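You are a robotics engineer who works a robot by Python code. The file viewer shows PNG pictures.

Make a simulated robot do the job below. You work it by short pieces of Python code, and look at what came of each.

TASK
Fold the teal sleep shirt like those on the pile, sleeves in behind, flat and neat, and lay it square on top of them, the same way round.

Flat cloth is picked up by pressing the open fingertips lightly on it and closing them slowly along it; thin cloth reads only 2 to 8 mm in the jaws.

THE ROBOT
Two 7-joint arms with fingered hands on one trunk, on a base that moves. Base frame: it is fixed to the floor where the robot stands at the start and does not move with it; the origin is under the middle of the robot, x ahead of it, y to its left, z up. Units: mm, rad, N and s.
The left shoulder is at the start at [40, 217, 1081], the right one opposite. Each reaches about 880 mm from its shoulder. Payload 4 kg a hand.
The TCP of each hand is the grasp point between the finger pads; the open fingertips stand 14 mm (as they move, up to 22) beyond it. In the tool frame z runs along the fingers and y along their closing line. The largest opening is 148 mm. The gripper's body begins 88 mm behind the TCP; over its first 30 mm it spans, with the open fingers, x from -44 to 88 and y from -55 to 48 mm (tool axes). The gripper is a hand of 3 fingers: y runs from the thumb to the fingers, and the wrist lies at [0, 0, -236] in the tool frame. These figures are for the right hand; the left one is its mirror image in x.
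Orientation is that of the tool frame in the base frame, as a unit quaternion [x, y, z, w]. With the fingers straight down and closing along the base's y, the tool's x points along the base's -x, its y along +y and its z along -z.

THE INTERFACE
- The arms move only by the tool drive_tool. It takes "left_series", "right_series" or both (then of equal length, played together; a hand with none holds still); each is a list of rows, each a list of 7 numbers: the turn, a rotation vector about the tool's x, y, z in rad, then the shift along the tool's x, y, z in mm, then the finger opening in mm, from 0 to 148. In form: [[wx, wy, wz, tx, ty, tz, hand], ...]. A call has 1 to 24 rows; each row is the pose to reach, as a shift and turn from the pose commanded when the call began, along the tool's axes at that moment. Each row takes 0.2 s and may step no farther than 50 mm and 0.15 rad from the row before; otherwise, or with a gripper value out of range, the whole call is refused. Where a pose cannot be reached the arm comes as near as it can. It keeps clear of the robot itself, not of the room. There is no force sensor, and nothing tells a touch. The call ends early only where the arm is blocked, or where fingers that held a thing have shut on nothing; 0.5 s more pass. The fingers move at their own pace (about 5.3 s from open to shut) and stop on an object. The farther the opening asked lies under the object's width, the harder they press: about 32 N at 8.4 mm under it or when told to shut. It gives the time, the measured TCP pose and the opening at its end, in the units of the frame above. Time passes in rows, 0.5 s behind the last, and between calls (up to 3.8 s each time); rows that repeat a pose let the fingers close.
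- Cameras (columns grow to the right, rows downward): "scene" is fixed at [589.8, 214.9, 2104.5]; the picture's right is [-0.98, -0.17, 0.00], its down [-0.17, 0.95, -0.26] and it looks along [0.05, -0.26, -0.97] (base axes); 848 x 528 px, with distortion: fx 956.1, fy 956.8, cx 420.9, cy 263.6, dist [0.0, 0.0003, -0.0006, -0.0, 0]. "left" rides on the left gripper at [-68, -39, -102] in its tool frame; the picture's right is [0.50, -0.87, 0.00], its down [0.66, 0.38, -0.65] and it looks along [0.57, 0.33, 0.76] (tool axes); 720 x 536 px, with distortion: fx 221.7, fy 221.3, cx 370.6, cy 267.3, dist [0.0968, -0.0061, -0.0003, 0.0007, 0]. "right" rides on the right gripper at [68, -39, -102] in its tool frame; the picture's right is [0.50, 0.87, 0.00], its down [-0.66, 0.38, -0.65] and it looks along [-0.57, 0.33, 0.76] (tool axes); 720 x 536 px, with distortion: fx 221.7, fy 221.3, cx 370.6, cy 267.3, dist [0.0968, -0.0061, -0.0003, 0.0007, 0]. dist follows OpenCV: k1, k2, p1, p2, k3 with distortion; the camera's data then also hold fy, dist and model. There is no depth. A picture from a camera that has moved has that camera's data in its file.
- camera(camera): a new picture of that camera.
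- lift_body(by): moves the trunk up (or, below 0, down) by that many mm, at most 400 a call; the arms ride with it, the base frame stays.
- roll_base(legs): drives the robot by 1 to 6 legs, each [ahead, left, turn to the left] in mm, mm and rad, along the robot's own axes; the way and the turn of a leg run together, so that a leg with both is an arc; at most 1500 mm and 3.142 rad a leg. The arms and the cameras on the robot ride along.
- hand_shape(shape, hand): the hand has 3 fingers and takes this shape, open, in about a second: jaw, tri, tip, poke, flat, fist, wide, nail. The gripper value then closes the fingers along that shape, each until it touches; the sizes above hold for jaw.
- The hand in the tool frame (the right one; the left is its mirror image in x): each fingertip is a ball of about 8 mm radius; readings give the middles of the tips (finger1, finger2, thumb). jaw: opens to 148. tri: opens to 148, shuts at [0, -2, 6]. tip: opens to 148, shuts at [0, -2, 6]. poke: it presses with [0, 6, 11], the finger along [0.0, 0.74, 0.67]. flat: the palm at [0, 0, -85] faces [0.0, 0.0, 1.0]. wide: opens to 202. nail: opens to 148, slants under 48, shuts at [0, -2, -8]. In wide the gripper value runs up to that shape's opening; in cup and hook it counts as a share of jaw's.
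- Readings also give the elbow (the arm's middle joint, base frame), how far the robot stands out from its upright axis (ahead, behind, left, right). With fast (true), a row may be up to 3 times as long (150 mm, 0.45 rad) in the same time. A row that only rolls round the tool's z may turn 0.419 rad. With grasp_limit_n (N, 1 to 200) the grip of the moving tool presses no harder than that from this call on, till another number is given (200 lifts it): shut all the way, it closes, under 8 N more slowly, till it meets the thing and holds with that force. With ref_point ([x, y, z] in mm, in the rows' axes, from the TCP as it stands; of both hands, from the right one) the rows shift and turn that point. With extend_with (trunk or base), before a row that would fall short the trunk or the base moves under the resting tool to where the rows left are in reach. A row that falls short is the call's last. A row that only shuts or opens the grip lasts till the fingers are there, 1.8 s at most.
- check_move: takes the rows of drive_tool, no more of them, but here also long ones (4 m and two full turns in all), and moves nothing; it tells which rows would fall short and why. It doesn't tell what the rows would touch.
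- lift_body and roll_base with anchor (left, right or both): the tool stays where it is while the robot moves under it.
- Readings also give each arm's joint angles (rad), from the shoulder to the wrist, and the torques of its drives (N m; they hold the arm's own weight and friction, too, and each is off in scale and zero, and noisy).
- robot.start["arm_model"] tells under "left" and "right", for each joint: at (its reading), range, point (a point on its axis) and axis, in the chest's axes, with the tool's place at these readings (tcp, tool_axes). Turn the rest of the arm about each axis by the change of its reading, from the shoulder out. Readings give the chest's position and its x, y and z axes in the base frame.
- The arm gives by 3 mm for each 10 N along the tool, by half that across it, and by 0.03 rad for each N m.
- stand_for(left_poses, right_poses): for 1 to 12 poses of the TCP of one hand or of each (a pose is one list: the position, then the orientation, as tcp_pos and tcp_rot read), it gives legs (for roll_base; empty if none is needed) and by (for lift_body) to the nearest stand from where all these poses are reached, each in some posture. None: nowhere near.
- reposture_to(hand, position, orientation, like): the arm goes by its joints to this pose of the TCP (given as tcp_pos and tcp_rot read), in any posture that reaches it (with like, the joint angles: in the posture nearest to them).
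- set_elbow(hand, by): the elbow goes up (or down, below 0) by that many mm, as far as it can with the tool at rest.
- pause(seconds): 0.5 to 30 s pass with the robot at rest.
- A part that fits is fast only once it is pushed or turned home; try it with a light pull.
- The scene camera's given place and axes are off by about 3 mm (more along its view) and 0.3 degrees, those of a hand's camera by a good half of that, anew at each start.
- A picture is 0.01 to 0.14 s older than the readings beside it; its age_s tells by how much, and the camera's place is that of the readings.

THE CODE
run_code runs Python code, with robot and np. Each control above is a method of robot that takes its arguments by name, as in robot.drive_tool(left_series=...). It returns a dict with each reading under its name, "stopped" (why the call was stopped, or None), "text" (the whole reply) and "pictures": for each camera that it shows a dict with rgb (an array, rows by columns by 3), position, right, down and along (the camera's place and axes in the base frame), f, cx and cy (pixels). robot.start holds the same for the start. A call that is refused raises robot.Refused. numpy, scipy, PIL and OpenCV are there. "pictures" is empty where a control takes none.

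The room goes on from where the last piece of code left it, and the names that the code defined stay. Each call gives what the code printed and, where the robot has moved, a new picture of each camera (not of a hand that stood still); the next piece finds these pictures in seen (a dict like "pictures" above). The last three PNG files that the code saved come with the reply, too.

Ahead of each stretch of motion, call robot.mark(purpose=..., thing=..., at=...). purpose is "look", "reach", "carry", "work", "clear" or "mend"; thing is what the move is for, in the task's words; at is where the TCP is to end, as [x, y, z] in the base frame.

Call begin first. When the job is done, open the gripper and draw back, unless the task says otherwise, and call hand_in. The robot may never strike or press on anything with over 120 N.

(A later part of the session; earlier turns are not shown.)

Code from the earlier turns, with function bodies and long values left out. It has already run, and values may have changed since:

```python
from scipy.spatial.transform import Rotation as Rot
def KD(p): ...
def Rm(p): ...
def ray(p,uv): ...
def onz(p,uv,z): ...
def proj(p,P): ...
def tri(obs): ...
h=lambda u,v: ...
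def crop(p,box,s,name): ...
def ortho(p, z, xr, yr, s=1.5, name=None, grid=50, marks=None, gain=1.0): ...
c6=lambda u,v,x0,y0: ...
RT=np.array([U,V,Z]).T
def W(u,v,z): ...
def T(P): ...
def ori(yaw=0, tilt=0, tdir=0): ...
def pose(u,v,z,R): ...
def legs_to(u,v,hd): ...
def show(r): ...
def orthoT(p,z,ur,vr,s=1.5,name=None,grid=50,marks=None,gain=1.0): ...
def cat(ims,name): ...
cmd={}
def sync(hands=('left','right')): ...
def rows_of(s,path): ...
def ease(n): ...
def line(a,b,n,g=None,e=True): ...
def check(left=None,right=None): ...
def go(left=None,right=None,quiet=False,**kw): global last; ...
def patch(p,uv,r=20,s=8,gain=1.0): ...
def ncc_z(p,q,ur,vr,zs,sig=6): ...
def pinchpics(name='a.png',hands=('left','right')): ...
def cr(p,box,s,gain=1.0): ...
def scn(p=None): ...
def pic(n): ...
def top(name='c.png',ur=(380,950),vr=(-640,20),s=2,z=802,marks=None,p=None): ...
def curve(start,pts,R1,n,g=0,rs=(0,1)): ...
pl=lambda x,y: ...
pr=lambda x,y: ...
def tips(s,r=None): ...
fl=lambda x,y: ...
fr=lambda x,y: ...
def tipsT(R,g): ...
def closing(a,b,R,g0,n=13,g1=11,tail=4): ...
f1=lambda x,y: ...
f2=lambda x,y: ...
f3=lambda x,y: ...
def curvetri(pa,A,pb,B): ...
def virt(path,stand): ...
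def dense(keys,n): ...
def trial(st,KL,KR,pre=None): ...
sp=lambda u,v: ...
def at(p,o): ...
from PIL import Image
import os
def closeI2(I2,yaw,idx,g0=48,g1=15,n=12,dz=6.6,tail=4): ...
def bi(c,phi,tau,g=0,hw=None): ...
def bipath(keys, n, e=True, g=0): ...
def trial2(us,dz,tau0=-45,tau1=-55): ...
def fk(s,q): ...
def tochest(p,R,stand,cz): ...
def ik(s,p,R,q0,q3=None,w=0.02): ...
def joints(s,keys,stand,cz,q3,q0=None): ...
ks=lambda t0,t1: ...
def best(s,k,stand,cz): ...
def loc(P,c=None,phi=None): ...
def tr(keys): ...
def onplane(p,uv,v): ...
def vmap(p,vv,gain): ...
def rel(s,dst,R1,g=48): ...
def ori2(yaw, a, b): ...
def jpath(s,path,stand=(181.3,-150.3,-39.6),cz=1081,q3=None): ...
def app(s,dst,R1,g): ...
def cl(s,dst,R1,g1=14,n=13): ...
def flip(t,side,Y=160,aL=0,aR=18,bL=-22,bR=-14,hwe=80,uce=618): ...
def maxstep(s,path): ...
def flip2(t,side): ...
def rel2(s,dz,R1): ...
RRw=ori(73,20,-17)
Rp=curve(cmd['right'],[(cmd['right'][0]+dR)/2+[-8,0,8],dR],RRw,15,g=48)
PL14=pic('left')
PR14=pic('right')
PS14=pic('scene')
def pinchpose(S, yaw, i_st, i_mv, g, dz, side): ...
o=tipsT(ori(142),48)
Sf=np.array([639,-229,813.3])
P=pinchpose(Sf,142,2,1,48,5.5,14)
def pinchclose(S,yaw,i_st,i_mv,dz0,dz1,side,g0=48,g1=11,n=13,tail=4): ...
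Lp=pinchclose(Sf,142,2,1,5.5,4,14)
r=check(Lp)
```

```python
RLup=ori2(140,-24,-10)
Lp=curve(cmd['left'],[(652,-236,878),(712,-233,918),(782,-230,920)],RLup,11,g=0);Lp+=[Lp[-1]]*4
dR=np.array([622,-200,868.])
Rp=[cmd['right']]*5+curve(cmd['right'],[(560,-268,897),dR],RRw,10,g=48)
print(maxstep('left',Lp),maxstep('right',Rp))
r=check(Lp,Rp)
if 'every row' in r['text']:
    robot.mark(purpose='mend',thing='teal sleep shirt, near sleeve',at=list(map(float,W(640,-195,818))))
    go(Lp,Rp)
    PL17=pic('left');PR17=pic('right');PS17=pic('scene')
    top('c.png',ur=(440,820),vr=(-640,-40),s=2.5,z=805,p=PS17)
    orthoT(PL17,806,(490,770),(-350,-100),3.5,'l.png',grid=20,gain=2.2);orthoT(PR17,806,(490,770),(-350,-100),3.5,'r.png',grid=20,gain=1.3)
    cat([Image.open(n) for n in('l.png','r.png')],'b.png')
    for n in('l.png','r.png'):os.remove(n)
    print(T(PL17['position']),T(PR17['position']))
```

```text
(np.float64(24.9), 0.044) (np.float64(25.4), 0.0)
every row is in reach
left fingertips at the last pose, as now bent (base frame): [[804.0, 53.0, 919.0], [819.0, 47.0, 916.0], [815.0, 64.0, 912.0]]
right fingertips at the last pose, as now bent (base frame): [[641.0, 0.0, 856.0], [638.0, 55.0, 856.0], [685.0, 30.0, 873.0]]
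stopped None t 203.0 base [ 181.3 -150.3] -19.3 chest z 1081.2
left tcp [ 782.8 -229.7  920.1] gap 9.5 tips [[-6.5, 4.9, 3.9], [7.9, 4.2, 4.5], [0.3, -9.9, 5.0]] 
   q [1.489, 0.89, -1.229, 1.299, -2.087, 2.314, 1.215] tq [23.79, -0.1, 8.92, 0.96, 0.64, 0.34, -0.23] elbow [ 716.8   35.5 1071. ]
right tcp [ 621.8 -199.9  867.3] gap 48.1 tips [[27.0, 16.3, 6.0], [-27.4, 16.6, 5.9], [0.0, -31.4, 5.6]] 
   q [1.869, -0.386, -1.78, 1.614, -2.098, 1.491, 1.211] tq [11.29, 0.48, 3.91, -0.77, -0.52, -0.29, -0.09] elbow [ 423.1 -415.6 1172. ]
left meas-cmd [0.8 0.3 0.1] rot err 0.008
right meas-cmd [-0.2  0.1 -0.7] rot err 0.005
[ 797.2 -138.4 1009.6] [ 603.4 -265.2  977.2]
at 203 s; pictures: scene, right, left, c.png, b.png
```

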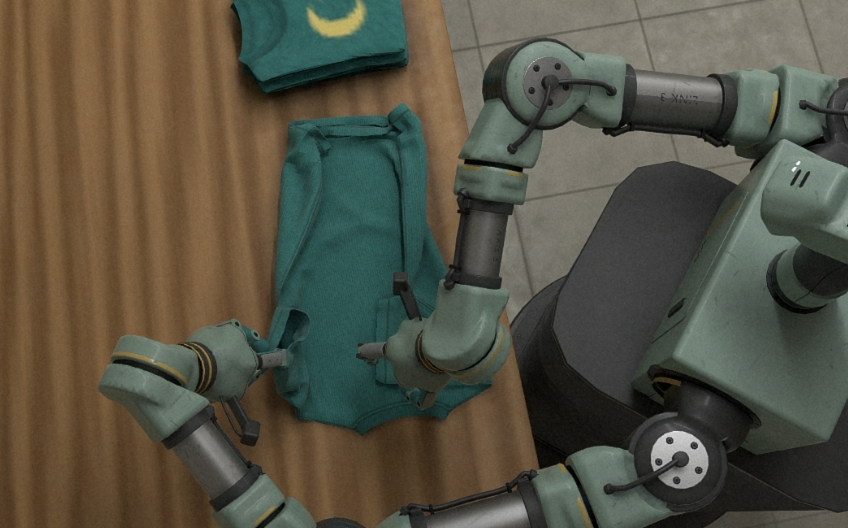

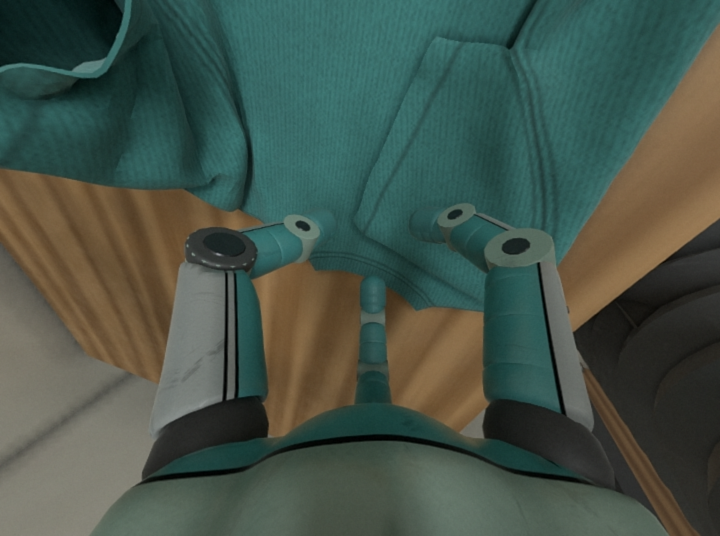

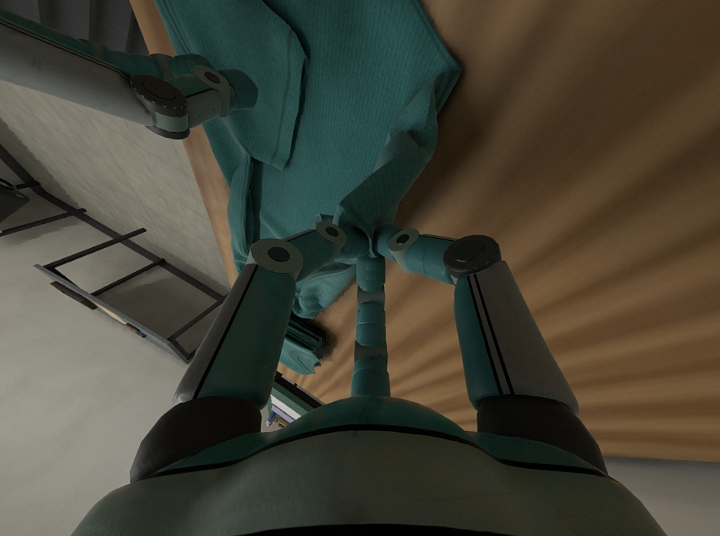

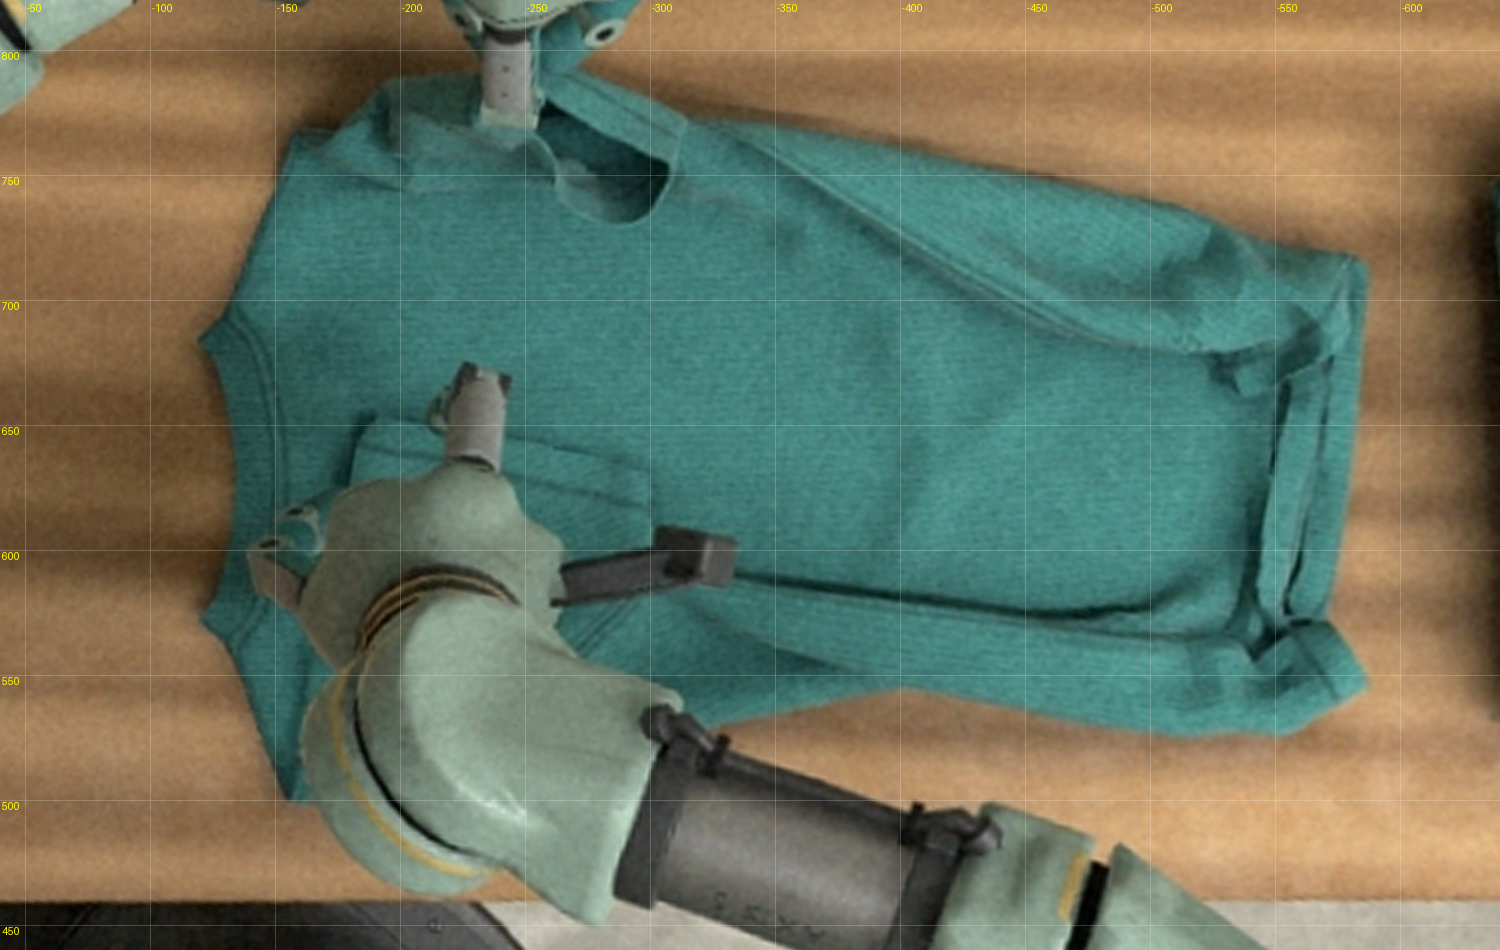

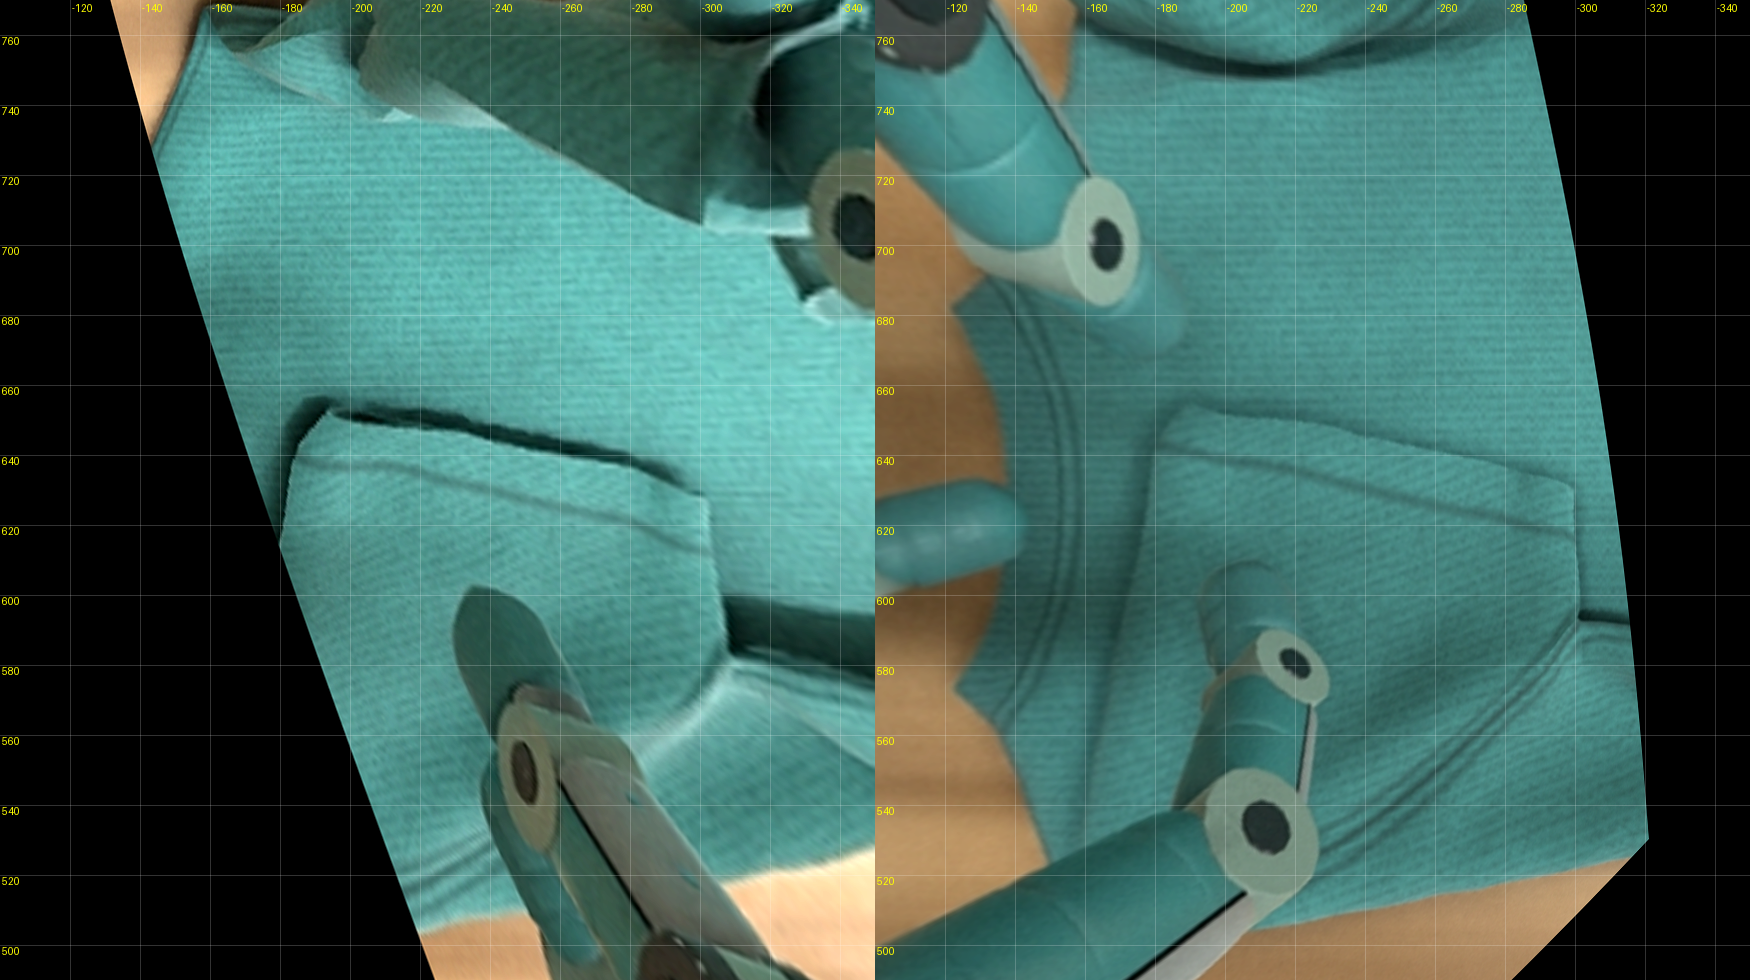

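```python
Sn=np.array([625,-209.5,811.6])
P=pinchpose(Sn,79,0,1,48,2.4,18);print(P[0],(P[0]+tipsT(P[1],48)).round(1))
Rp=line(cmd['right'],P,6,g=48)+pinchclose(Sn,79,0,1,2.4,2.0,18)
r=check(None,Rp)
if 'every row' in r['text']:
    go(None,Rp,grasp_limit_n=6);print(tips('right').round(1))
    PR18=pic('right');PL18=pic('left')
    cat([cr(PR18,(250,120,490,330),3.7,1.5),cr(PL18,(150,0,400,220),3.5,2.2)],'a.png')
```

```text
[ 643.3 -185.3  823.4] [[ 625.  -209.5  811.6]
 [ 635.6 -155.1  814. ]
 [ 675.  -191.7  827.6]]
every row is in reach
right fingertips at the last pose, as now bent (base frame): [[653.0, 4.0, 807.0], [644.0, 58.0, 811.0], [694.0, 36.0, 824.0]]
stopped None t 208.2 base [ 181.3 -150.3] -19.3 chest z 1079.8
left tcp [ 782.  -229.9  919.7] gap 9.5 tips [[-6.5, 4.9, 3.9], [7.9, 4.2, 4.5], [0.3, -9.9, 5.0]] 
   q [1.491, 0.888, -1.234, 1.29, -2.084, 2.323, 1.208] tq [24.04, 0.33, 8.72, 0.84, 0.65, 0.35, -0.26] elbow [ 717.4   34.2 1070. ]
right tcp [ 631.1 -200.   819.7] gap 11.0 tips [[8.8, 3.2, 3.7], [-7.7, 4.3, 4.6], [0.1, -9.0, 4.1]] 
   q [1.714, -0.332, -1.813, 1.595, -2.145, 1.37, 1.122] tq [12.51, -1.2, 4.22, -0.07, -0.39, -0.28, -0.08] elbow [ 426.4 -441.3 1122. ]
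left meas-cmd [ 0.   0.1 -0.3] rot err 0.007
right meas-cmd [-0.5 -0.4 -0.7] rot err 0.008
[[ 627.6 -207.9  814.5]
 [ 630.  -191.5  814.6]
 [ 640.8 -201.8  818.5]]
at 208 s; pictures: scene, right, a.png
```

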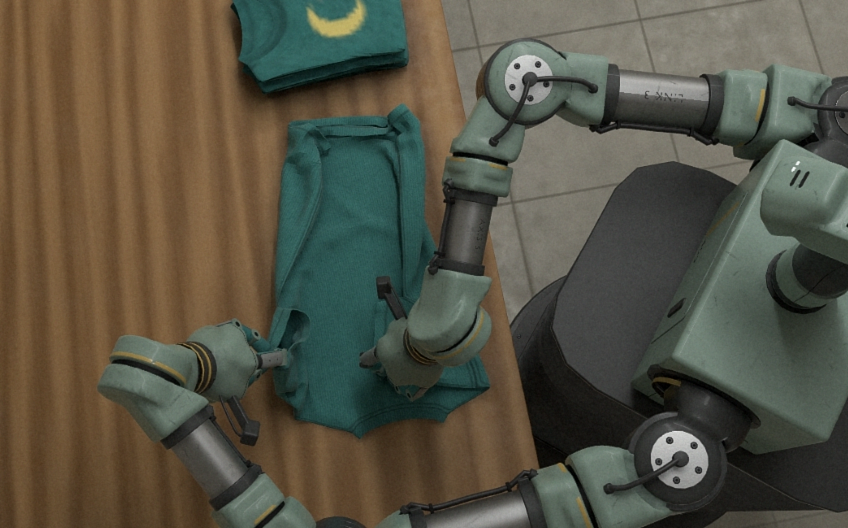

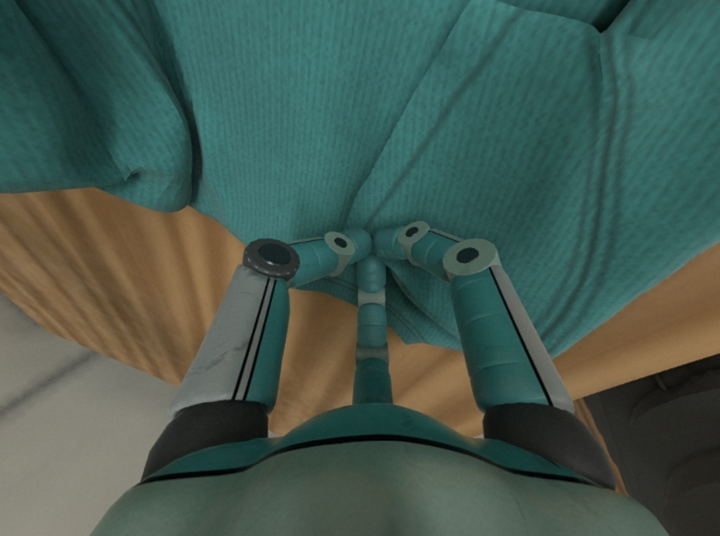

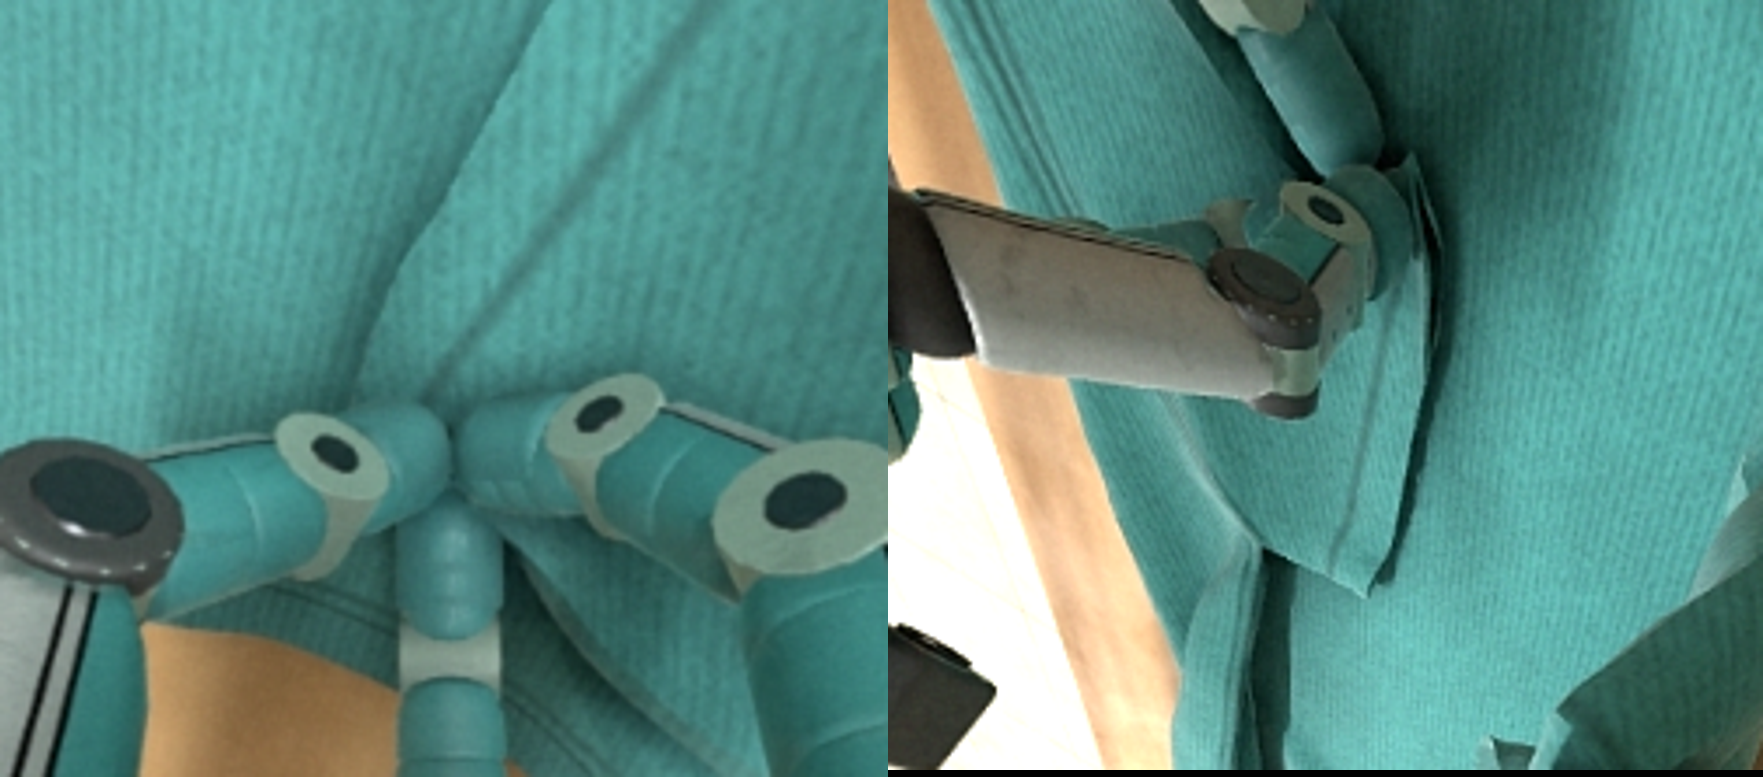

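```python
p=cmd['right'][0];Rn=ori(58,22,-25)
Rp=curve(cmd['right'],[p+[10,-8,22],p+[32,-28,28],p+[50,-46,5]],Rn,10,g=0)
r=check(None,Rp)
if 'every row' in r['text']:
    go(None,Rp)
    PL19=pic('left');PR19=pic('right');PS19=pic('scene')
    top('c.png',ur=(440,820),vr=(-640,-40),s=2.5,z=805,p=PS19)
    orthoT(PL19,806,(490,770),(-400,-100),3,'l.png',grid=20,gain=2.2);orthoT(PR19,806,(490,770),(-400,-100),3,'r.png',grid=20,gain=1.3)
    cat([Image.open(n) for n in('l.png','r.png')],'b.png')
    for n in('l.png','r.png'):os.remove(n)
```

```text
every row is in reach
right fingertips at the last pose, as now bent (base frame): [[722.0, -3.0, 819.0], [724.0, 14.0, 820.0], [734.0, 4.0, 824.0]]
stopped None t 210.8 base [ 181.3 -150.3] -19.3 chest z 1079.8
left tcp [ 782.  -230.   919.8] gap 9.5 tips [[-6.5, 4.9, 3.9], [7.9, 4.2, 4.5], [0.3, -9.9, 5.0]] 
   q [1.492, 0.888, -1.234, 1.292, -2.084, 2.323, 1.208] tq [24.12, 0.52, 8.74, 0.75, 0.63, 0.36, -0.24] elbow [ 717.4   34.2 1070. ]
right tcp [ 681.8 -246.   824.4] gap 10.6 tips [[7.1, 3.6, 3.5], [-7.9, 3.2, 3.7], [0.1, -9.0, 4.1]] 
   q [1.733, -0.394, -1.861, 1.374, -2.175, 1.468, 1.278] tq [12.65, -1.39, 4.23, -0.84, -0.38, -0.17, -0.11] elbow [ 431.5 -418.7 1125. ]
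left meas-cmd [-0.   0.  -0.2] rot err 0.007
right meas-cmd [ 0.2 -0.4 -1. ] rot err 0.005
at 211 s; pictures: scene, right, c.png, b.png
```

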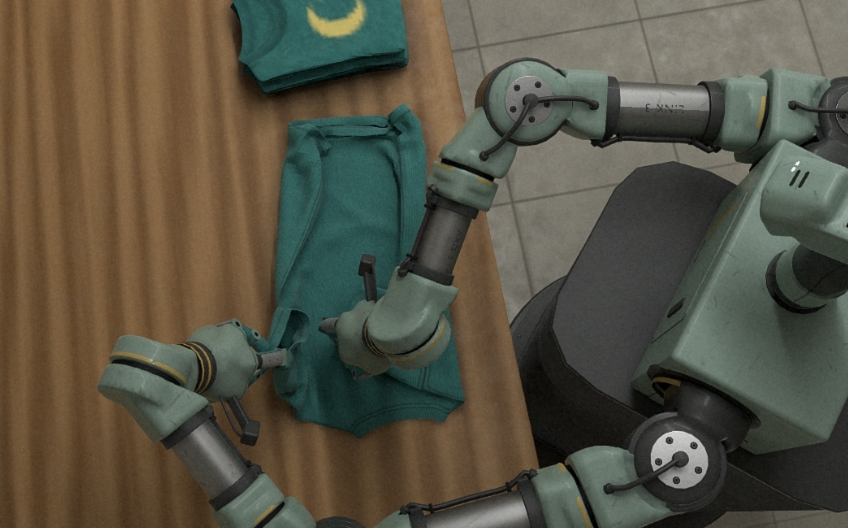

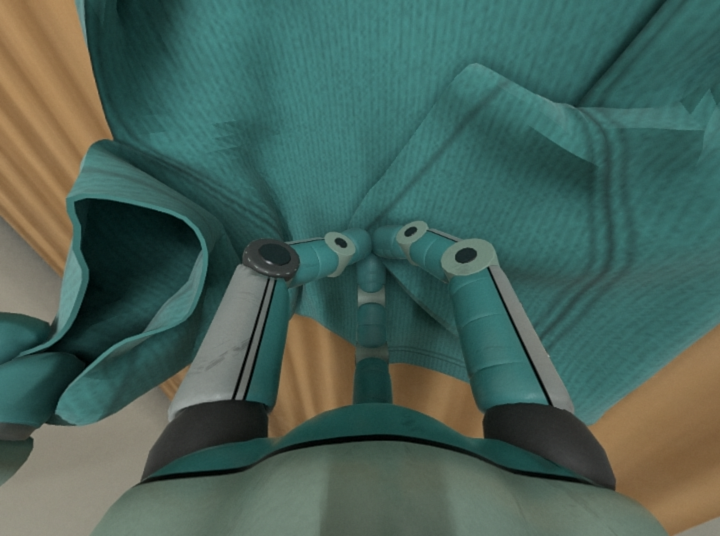

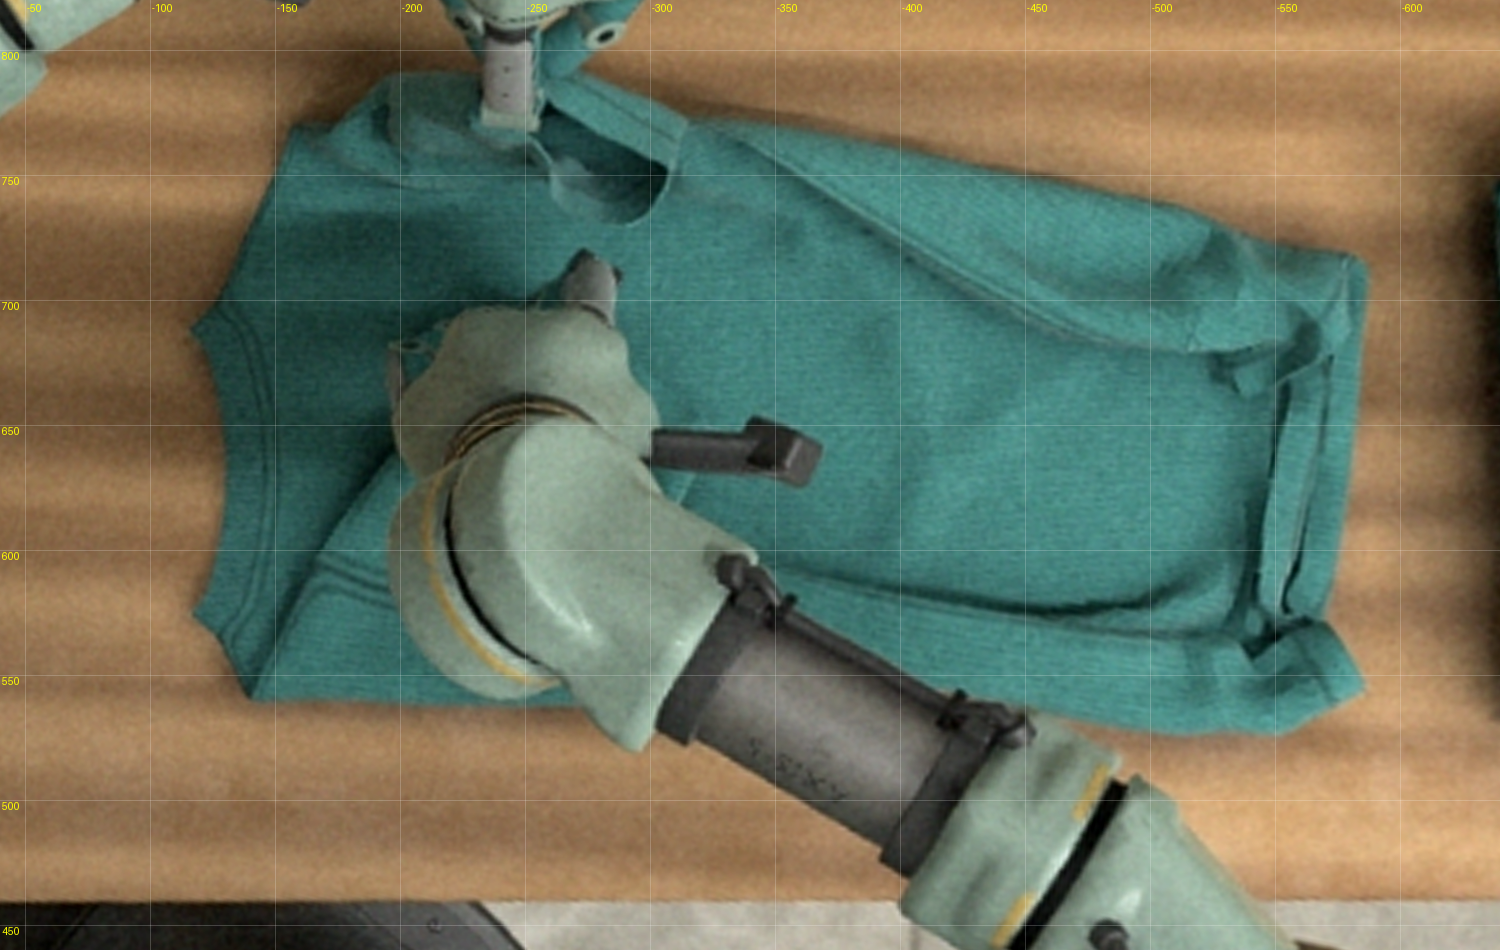

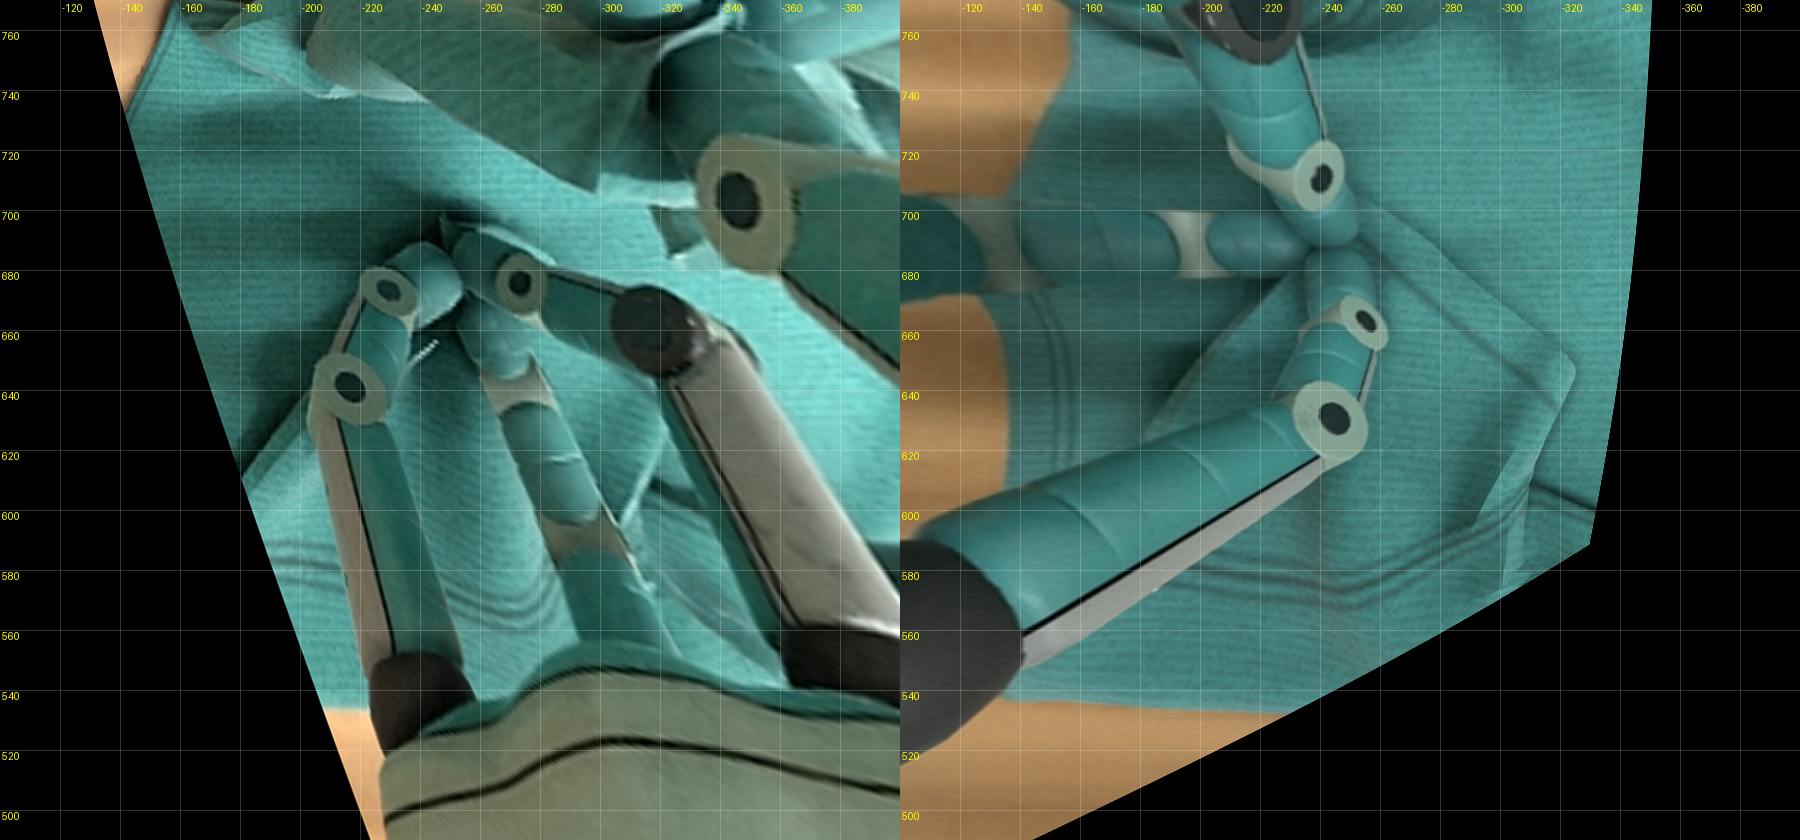

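```python
p,R,_=cmd['right']
Rp=[(p+[0,0,-2],R,16),(p+[0,0,-1],R,21),(p+[0,0,1],R,26),(p+[0,0,5],R,31),(p+[0,0,12],R,36),(p+[-2,-2,26],R,40)]
dR=np.array([558,-545,892.])
Rp+=curve(Rp[-1],[p+[-25,-35,58],(585,-410,898),dR],ori(60,0),13,g=48)
RLe=ori2(150,-6,-6)
Lp=[cmd['left']]*8+curve(cmd['left'],[(715,-236,912),(645,-246,875),(589,-255,829)],RLe,13,g=0)
Rp+=[Rp[-1]]*(len(Lp)-len(Rp))
print(len(Lp),maxstep('left',Lp),maxstep('right',Rp),[int(np.linalg.norm(a[0]-b[0])) for a,b in zip(Lp,Rp)])
r=check(Lp,Rp)
if 'every row' in r['text']:
    robot.mark(purpose='mend',thing='teal sleep shirt, far sleeve',at=list(map(float,W(589,-255,829))))
    go(Lp,Rp)
    PL20=pic('left');PR20=pic('right');PS20=pic('scene')
    top('c.png',ur=(440,820),vr=(-640,-40),s=2.5,z=805,p=PS20)
    cr(PR20,(150,60,560,360),4,1.4).save('a.png')
```

```text
21 (np.float64(22.6), 0.037) (np.float64(36.0), 0.039) [140, 139, 138, 135, 130, 124, 126, 131, 135, 144, 159, 177, 197, 218, 238, 257, 275, 290, 300, 298, 298]
every row is in reach
left fingertips at the last pose, as now bent (base frame): [[633.0, -38.0, 826.0], [648.0, -41.0, 825.0], [642.0, -26.0, 822.0]]
right fingertips at the last pose, as now bent (base frame): [[708.0, -325.0, 888.0], [711.0, -310.0, 888.0], [721.0, -320.0, 888.0]]
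stopped None t 215.5 base [ 181.3 -150.3] -19.3 chest z 1079.8
left tcp [ 588.7 -254.8  829.2] gap 9.4 tips [[-6.5, 4.9, 3.9], [7.9, 4.2, 4.5], [0.1, -10.9, 5.0]] 
   q [1.152, 0.819, -1.086, 2.262, -2.391, 2.152, 2.354] tq [18.83, 1.37, 7.72, 0.66, 0.26, -0.08, -0.29] elbow [705.7  22.6 984. ]
right tcp [ 557.5 -545.5  891.4] gap 48.2 tips [[27.6, 16.2, 6.3], [-28.0, 16.2, 5.8], [0.3, -31.6, 5.6]] 
   q [1.862, 0.3, -1.888, 1.471, -1.77, 1.653, 0.433] tq [15.36, -3.21, 4.22, -0.65, -0.17, -0.15, -0.05] elbow [ 289.8 -623.2 1174. ]
left meas-cmd [-0.3  0.2  0.2] rot err 0.006
right meas-cmd [-0.5 -0.5 -0.6] rot err 0.007
at 216 s; pictures: scene, right, left, c.png, a.png
```

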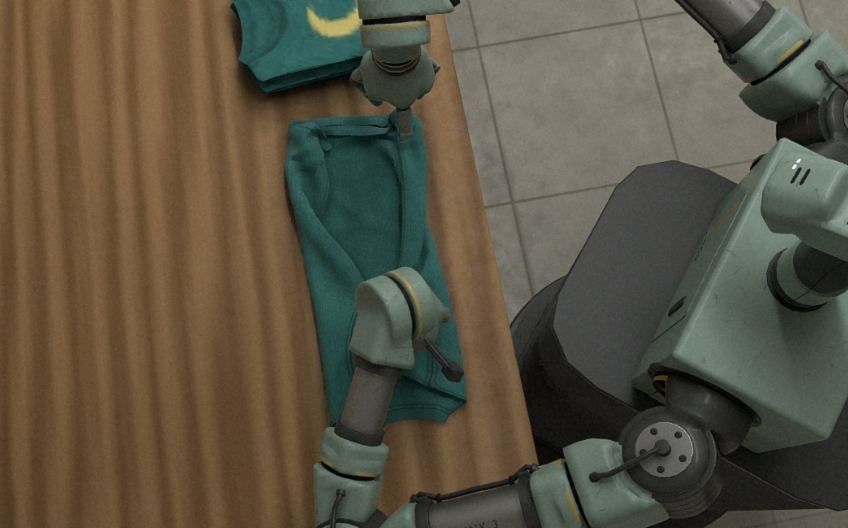

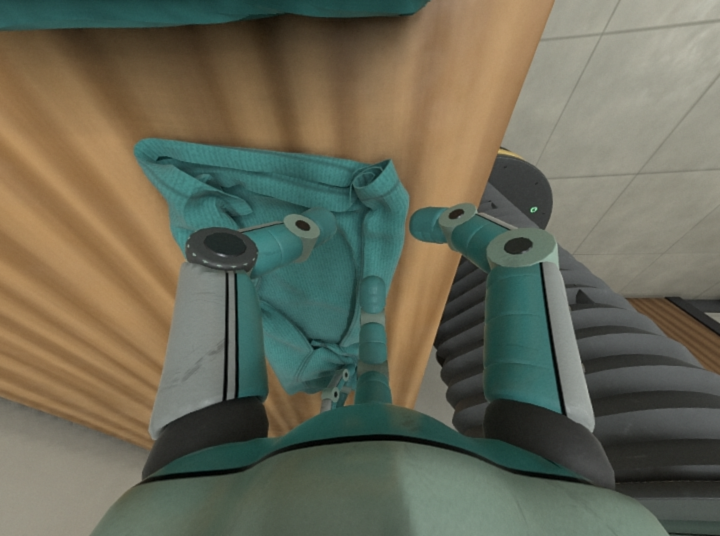

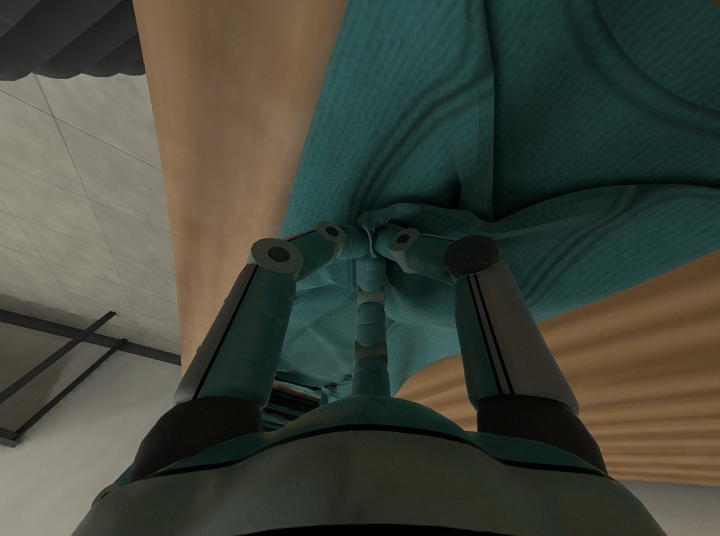

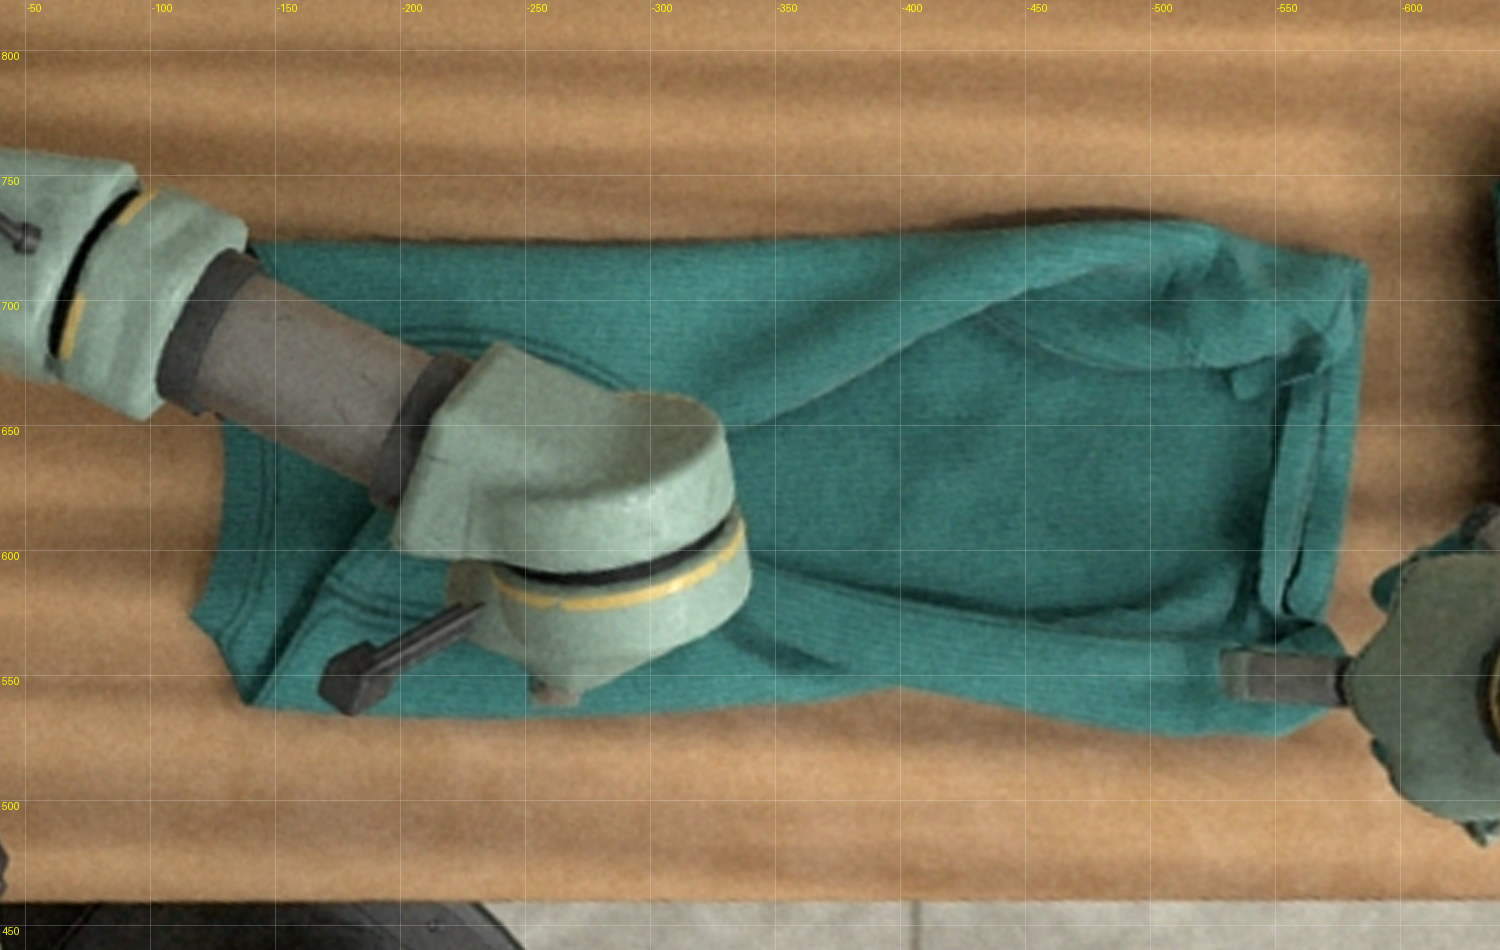

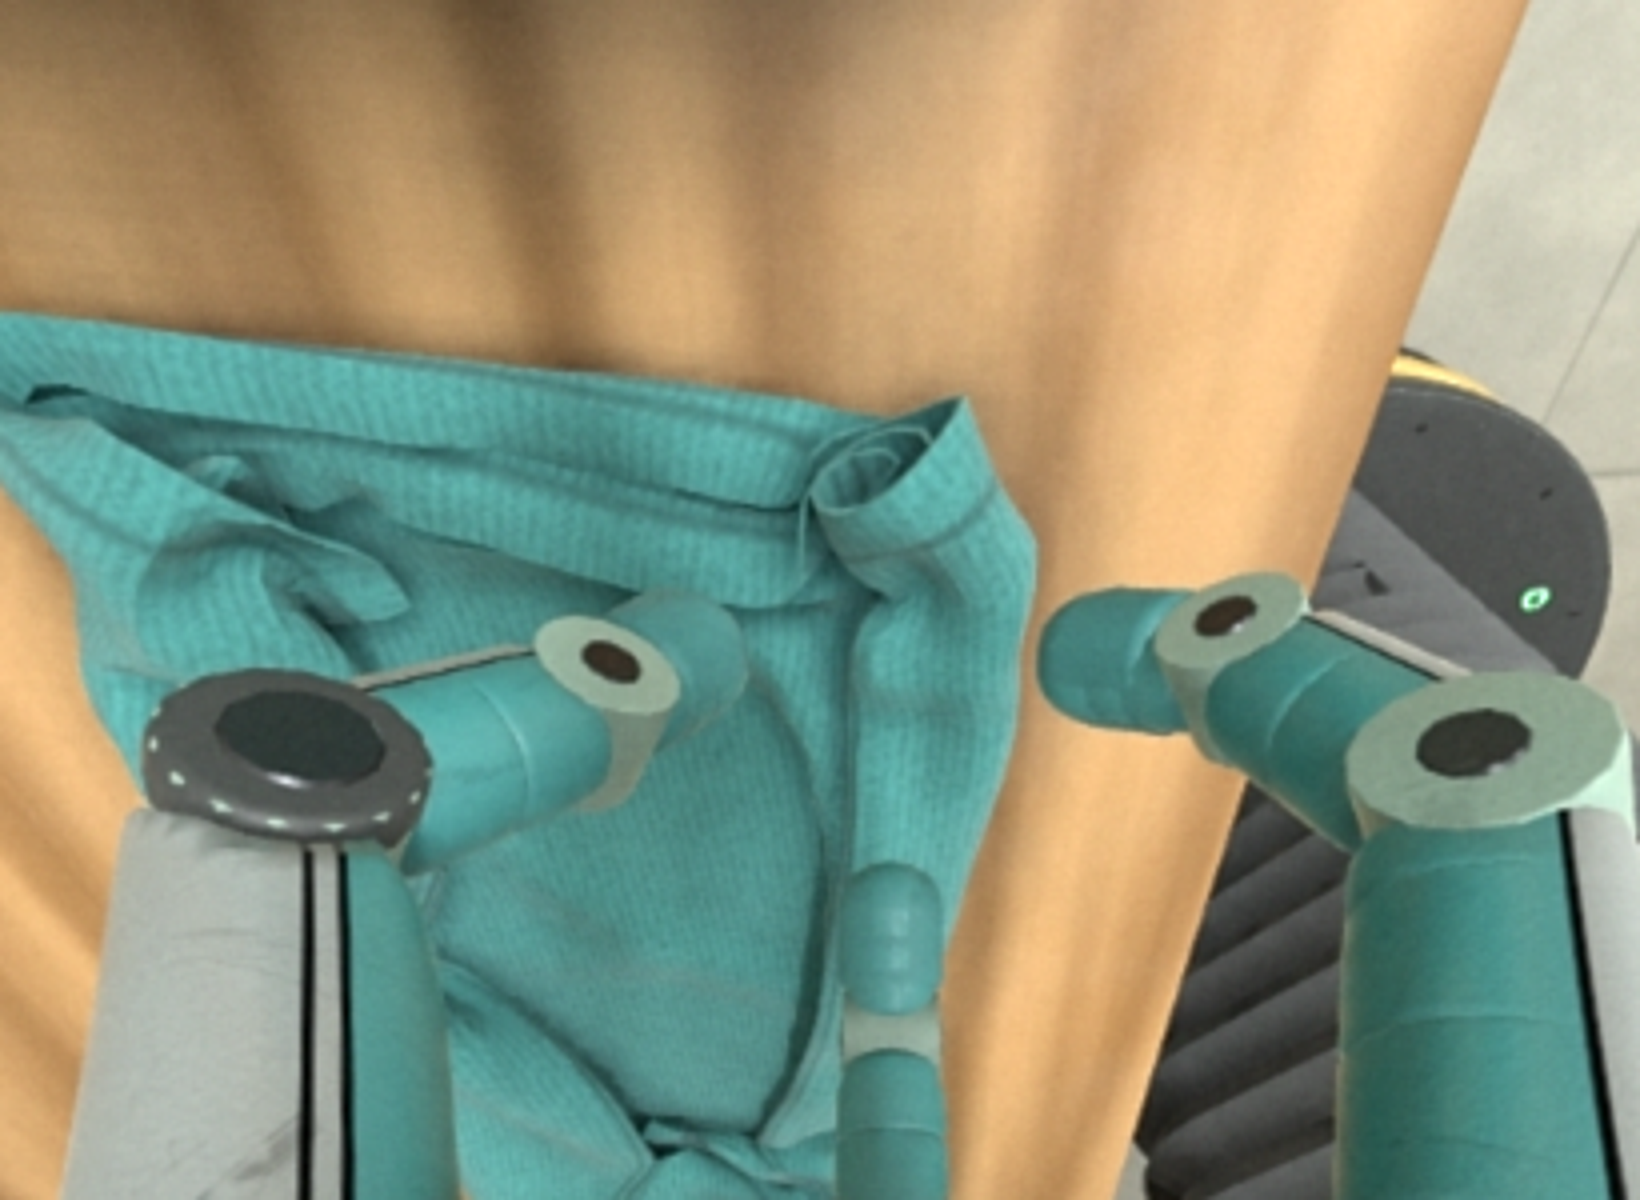

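```python
Rp=line(cmd['right'],(np.array([668,-548,878.]),ori2(62,8,0),48),6,g=48)
r=check(None,Rp)
if 'every row' in r['text']:
    robot.mark(purpose='mend',thing='teal sleep shirt, far flap hem corner',at=list(map(float,W(668,-548,822))))
    go(None,Rp)
    PR21=pic('right');PS21=pic('scene')
    cr(PR21,(220,110,560,350),5,1.4).save('a.png')
    orthoT(PR20,815,(500,760),(-620,-440),3.5,'l.png',grid=20,gain=1.4);orthoT(PR21,815,(500,760),(-620,-440),3.5,'r.png',grid=20,gain=1.4);orthoT(scn(PS20),815,(500,760),(-620,-440),3.5,'t.png',grid=20,gain=1.6)
    cat([Image.open(n) for n in('l.png','r.png','t.png')],'b.png')
    for n in('l.png','r.png','t.png'):os.remove(n)
    print(T(PR20['position']),T(PR21['position']))
```

```text
every row is in reach
right fingertips at the last pose, as now bent (base frame): [[798.0, -308.0, 868.0], [805.0, -253.0, 871.0], [849.0, -287.0, 876.0]]
stopped None t 217.3 base [ 181.3 -150.3] -19.3 chest z 1079.8
left tcp [ 588.9 -255.6  829.1] gap 9.4 tips [[-6.5, 4.9, 3.9], [7.9, 4.2, 4.5], [0.1, -10.9, 5.0]] 
   q [1.154, 0.817, -1.087, 2.258, -2.391, 2.152, 2.353] tq [19.15, 1.76, 8.14, 0.91, 0.34, -0.02, -0.28] elbow [705.3  21.6 984. ]
right tcp [ 667.8 -548.4  877.2] gap 48.2 tips [[27.6, 16.2, 6.3], [-28.0, 16.2, 5.8], [0.3, -31.6, 5.6]] 
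   q [1.756, 0.082, -1.852, 1.021, -1.763, 1.559, 0.236] tq [16.25, -2.47, 3.69, -1.04, -0.26, -0.29, -0.06] elbow [ 353.4 -572.2 1140. ]
left meas-cmd [-0.1 -0.6  0.1] rot err 0.008
right meas-cmd [-0.2 -0.4 -0.8] rot err 0.003
[ 557.  -623.7  994.2] [ 655.9 -626.9  979.1]
at 217 s; pictures: scene, right, a.png, b.png
```

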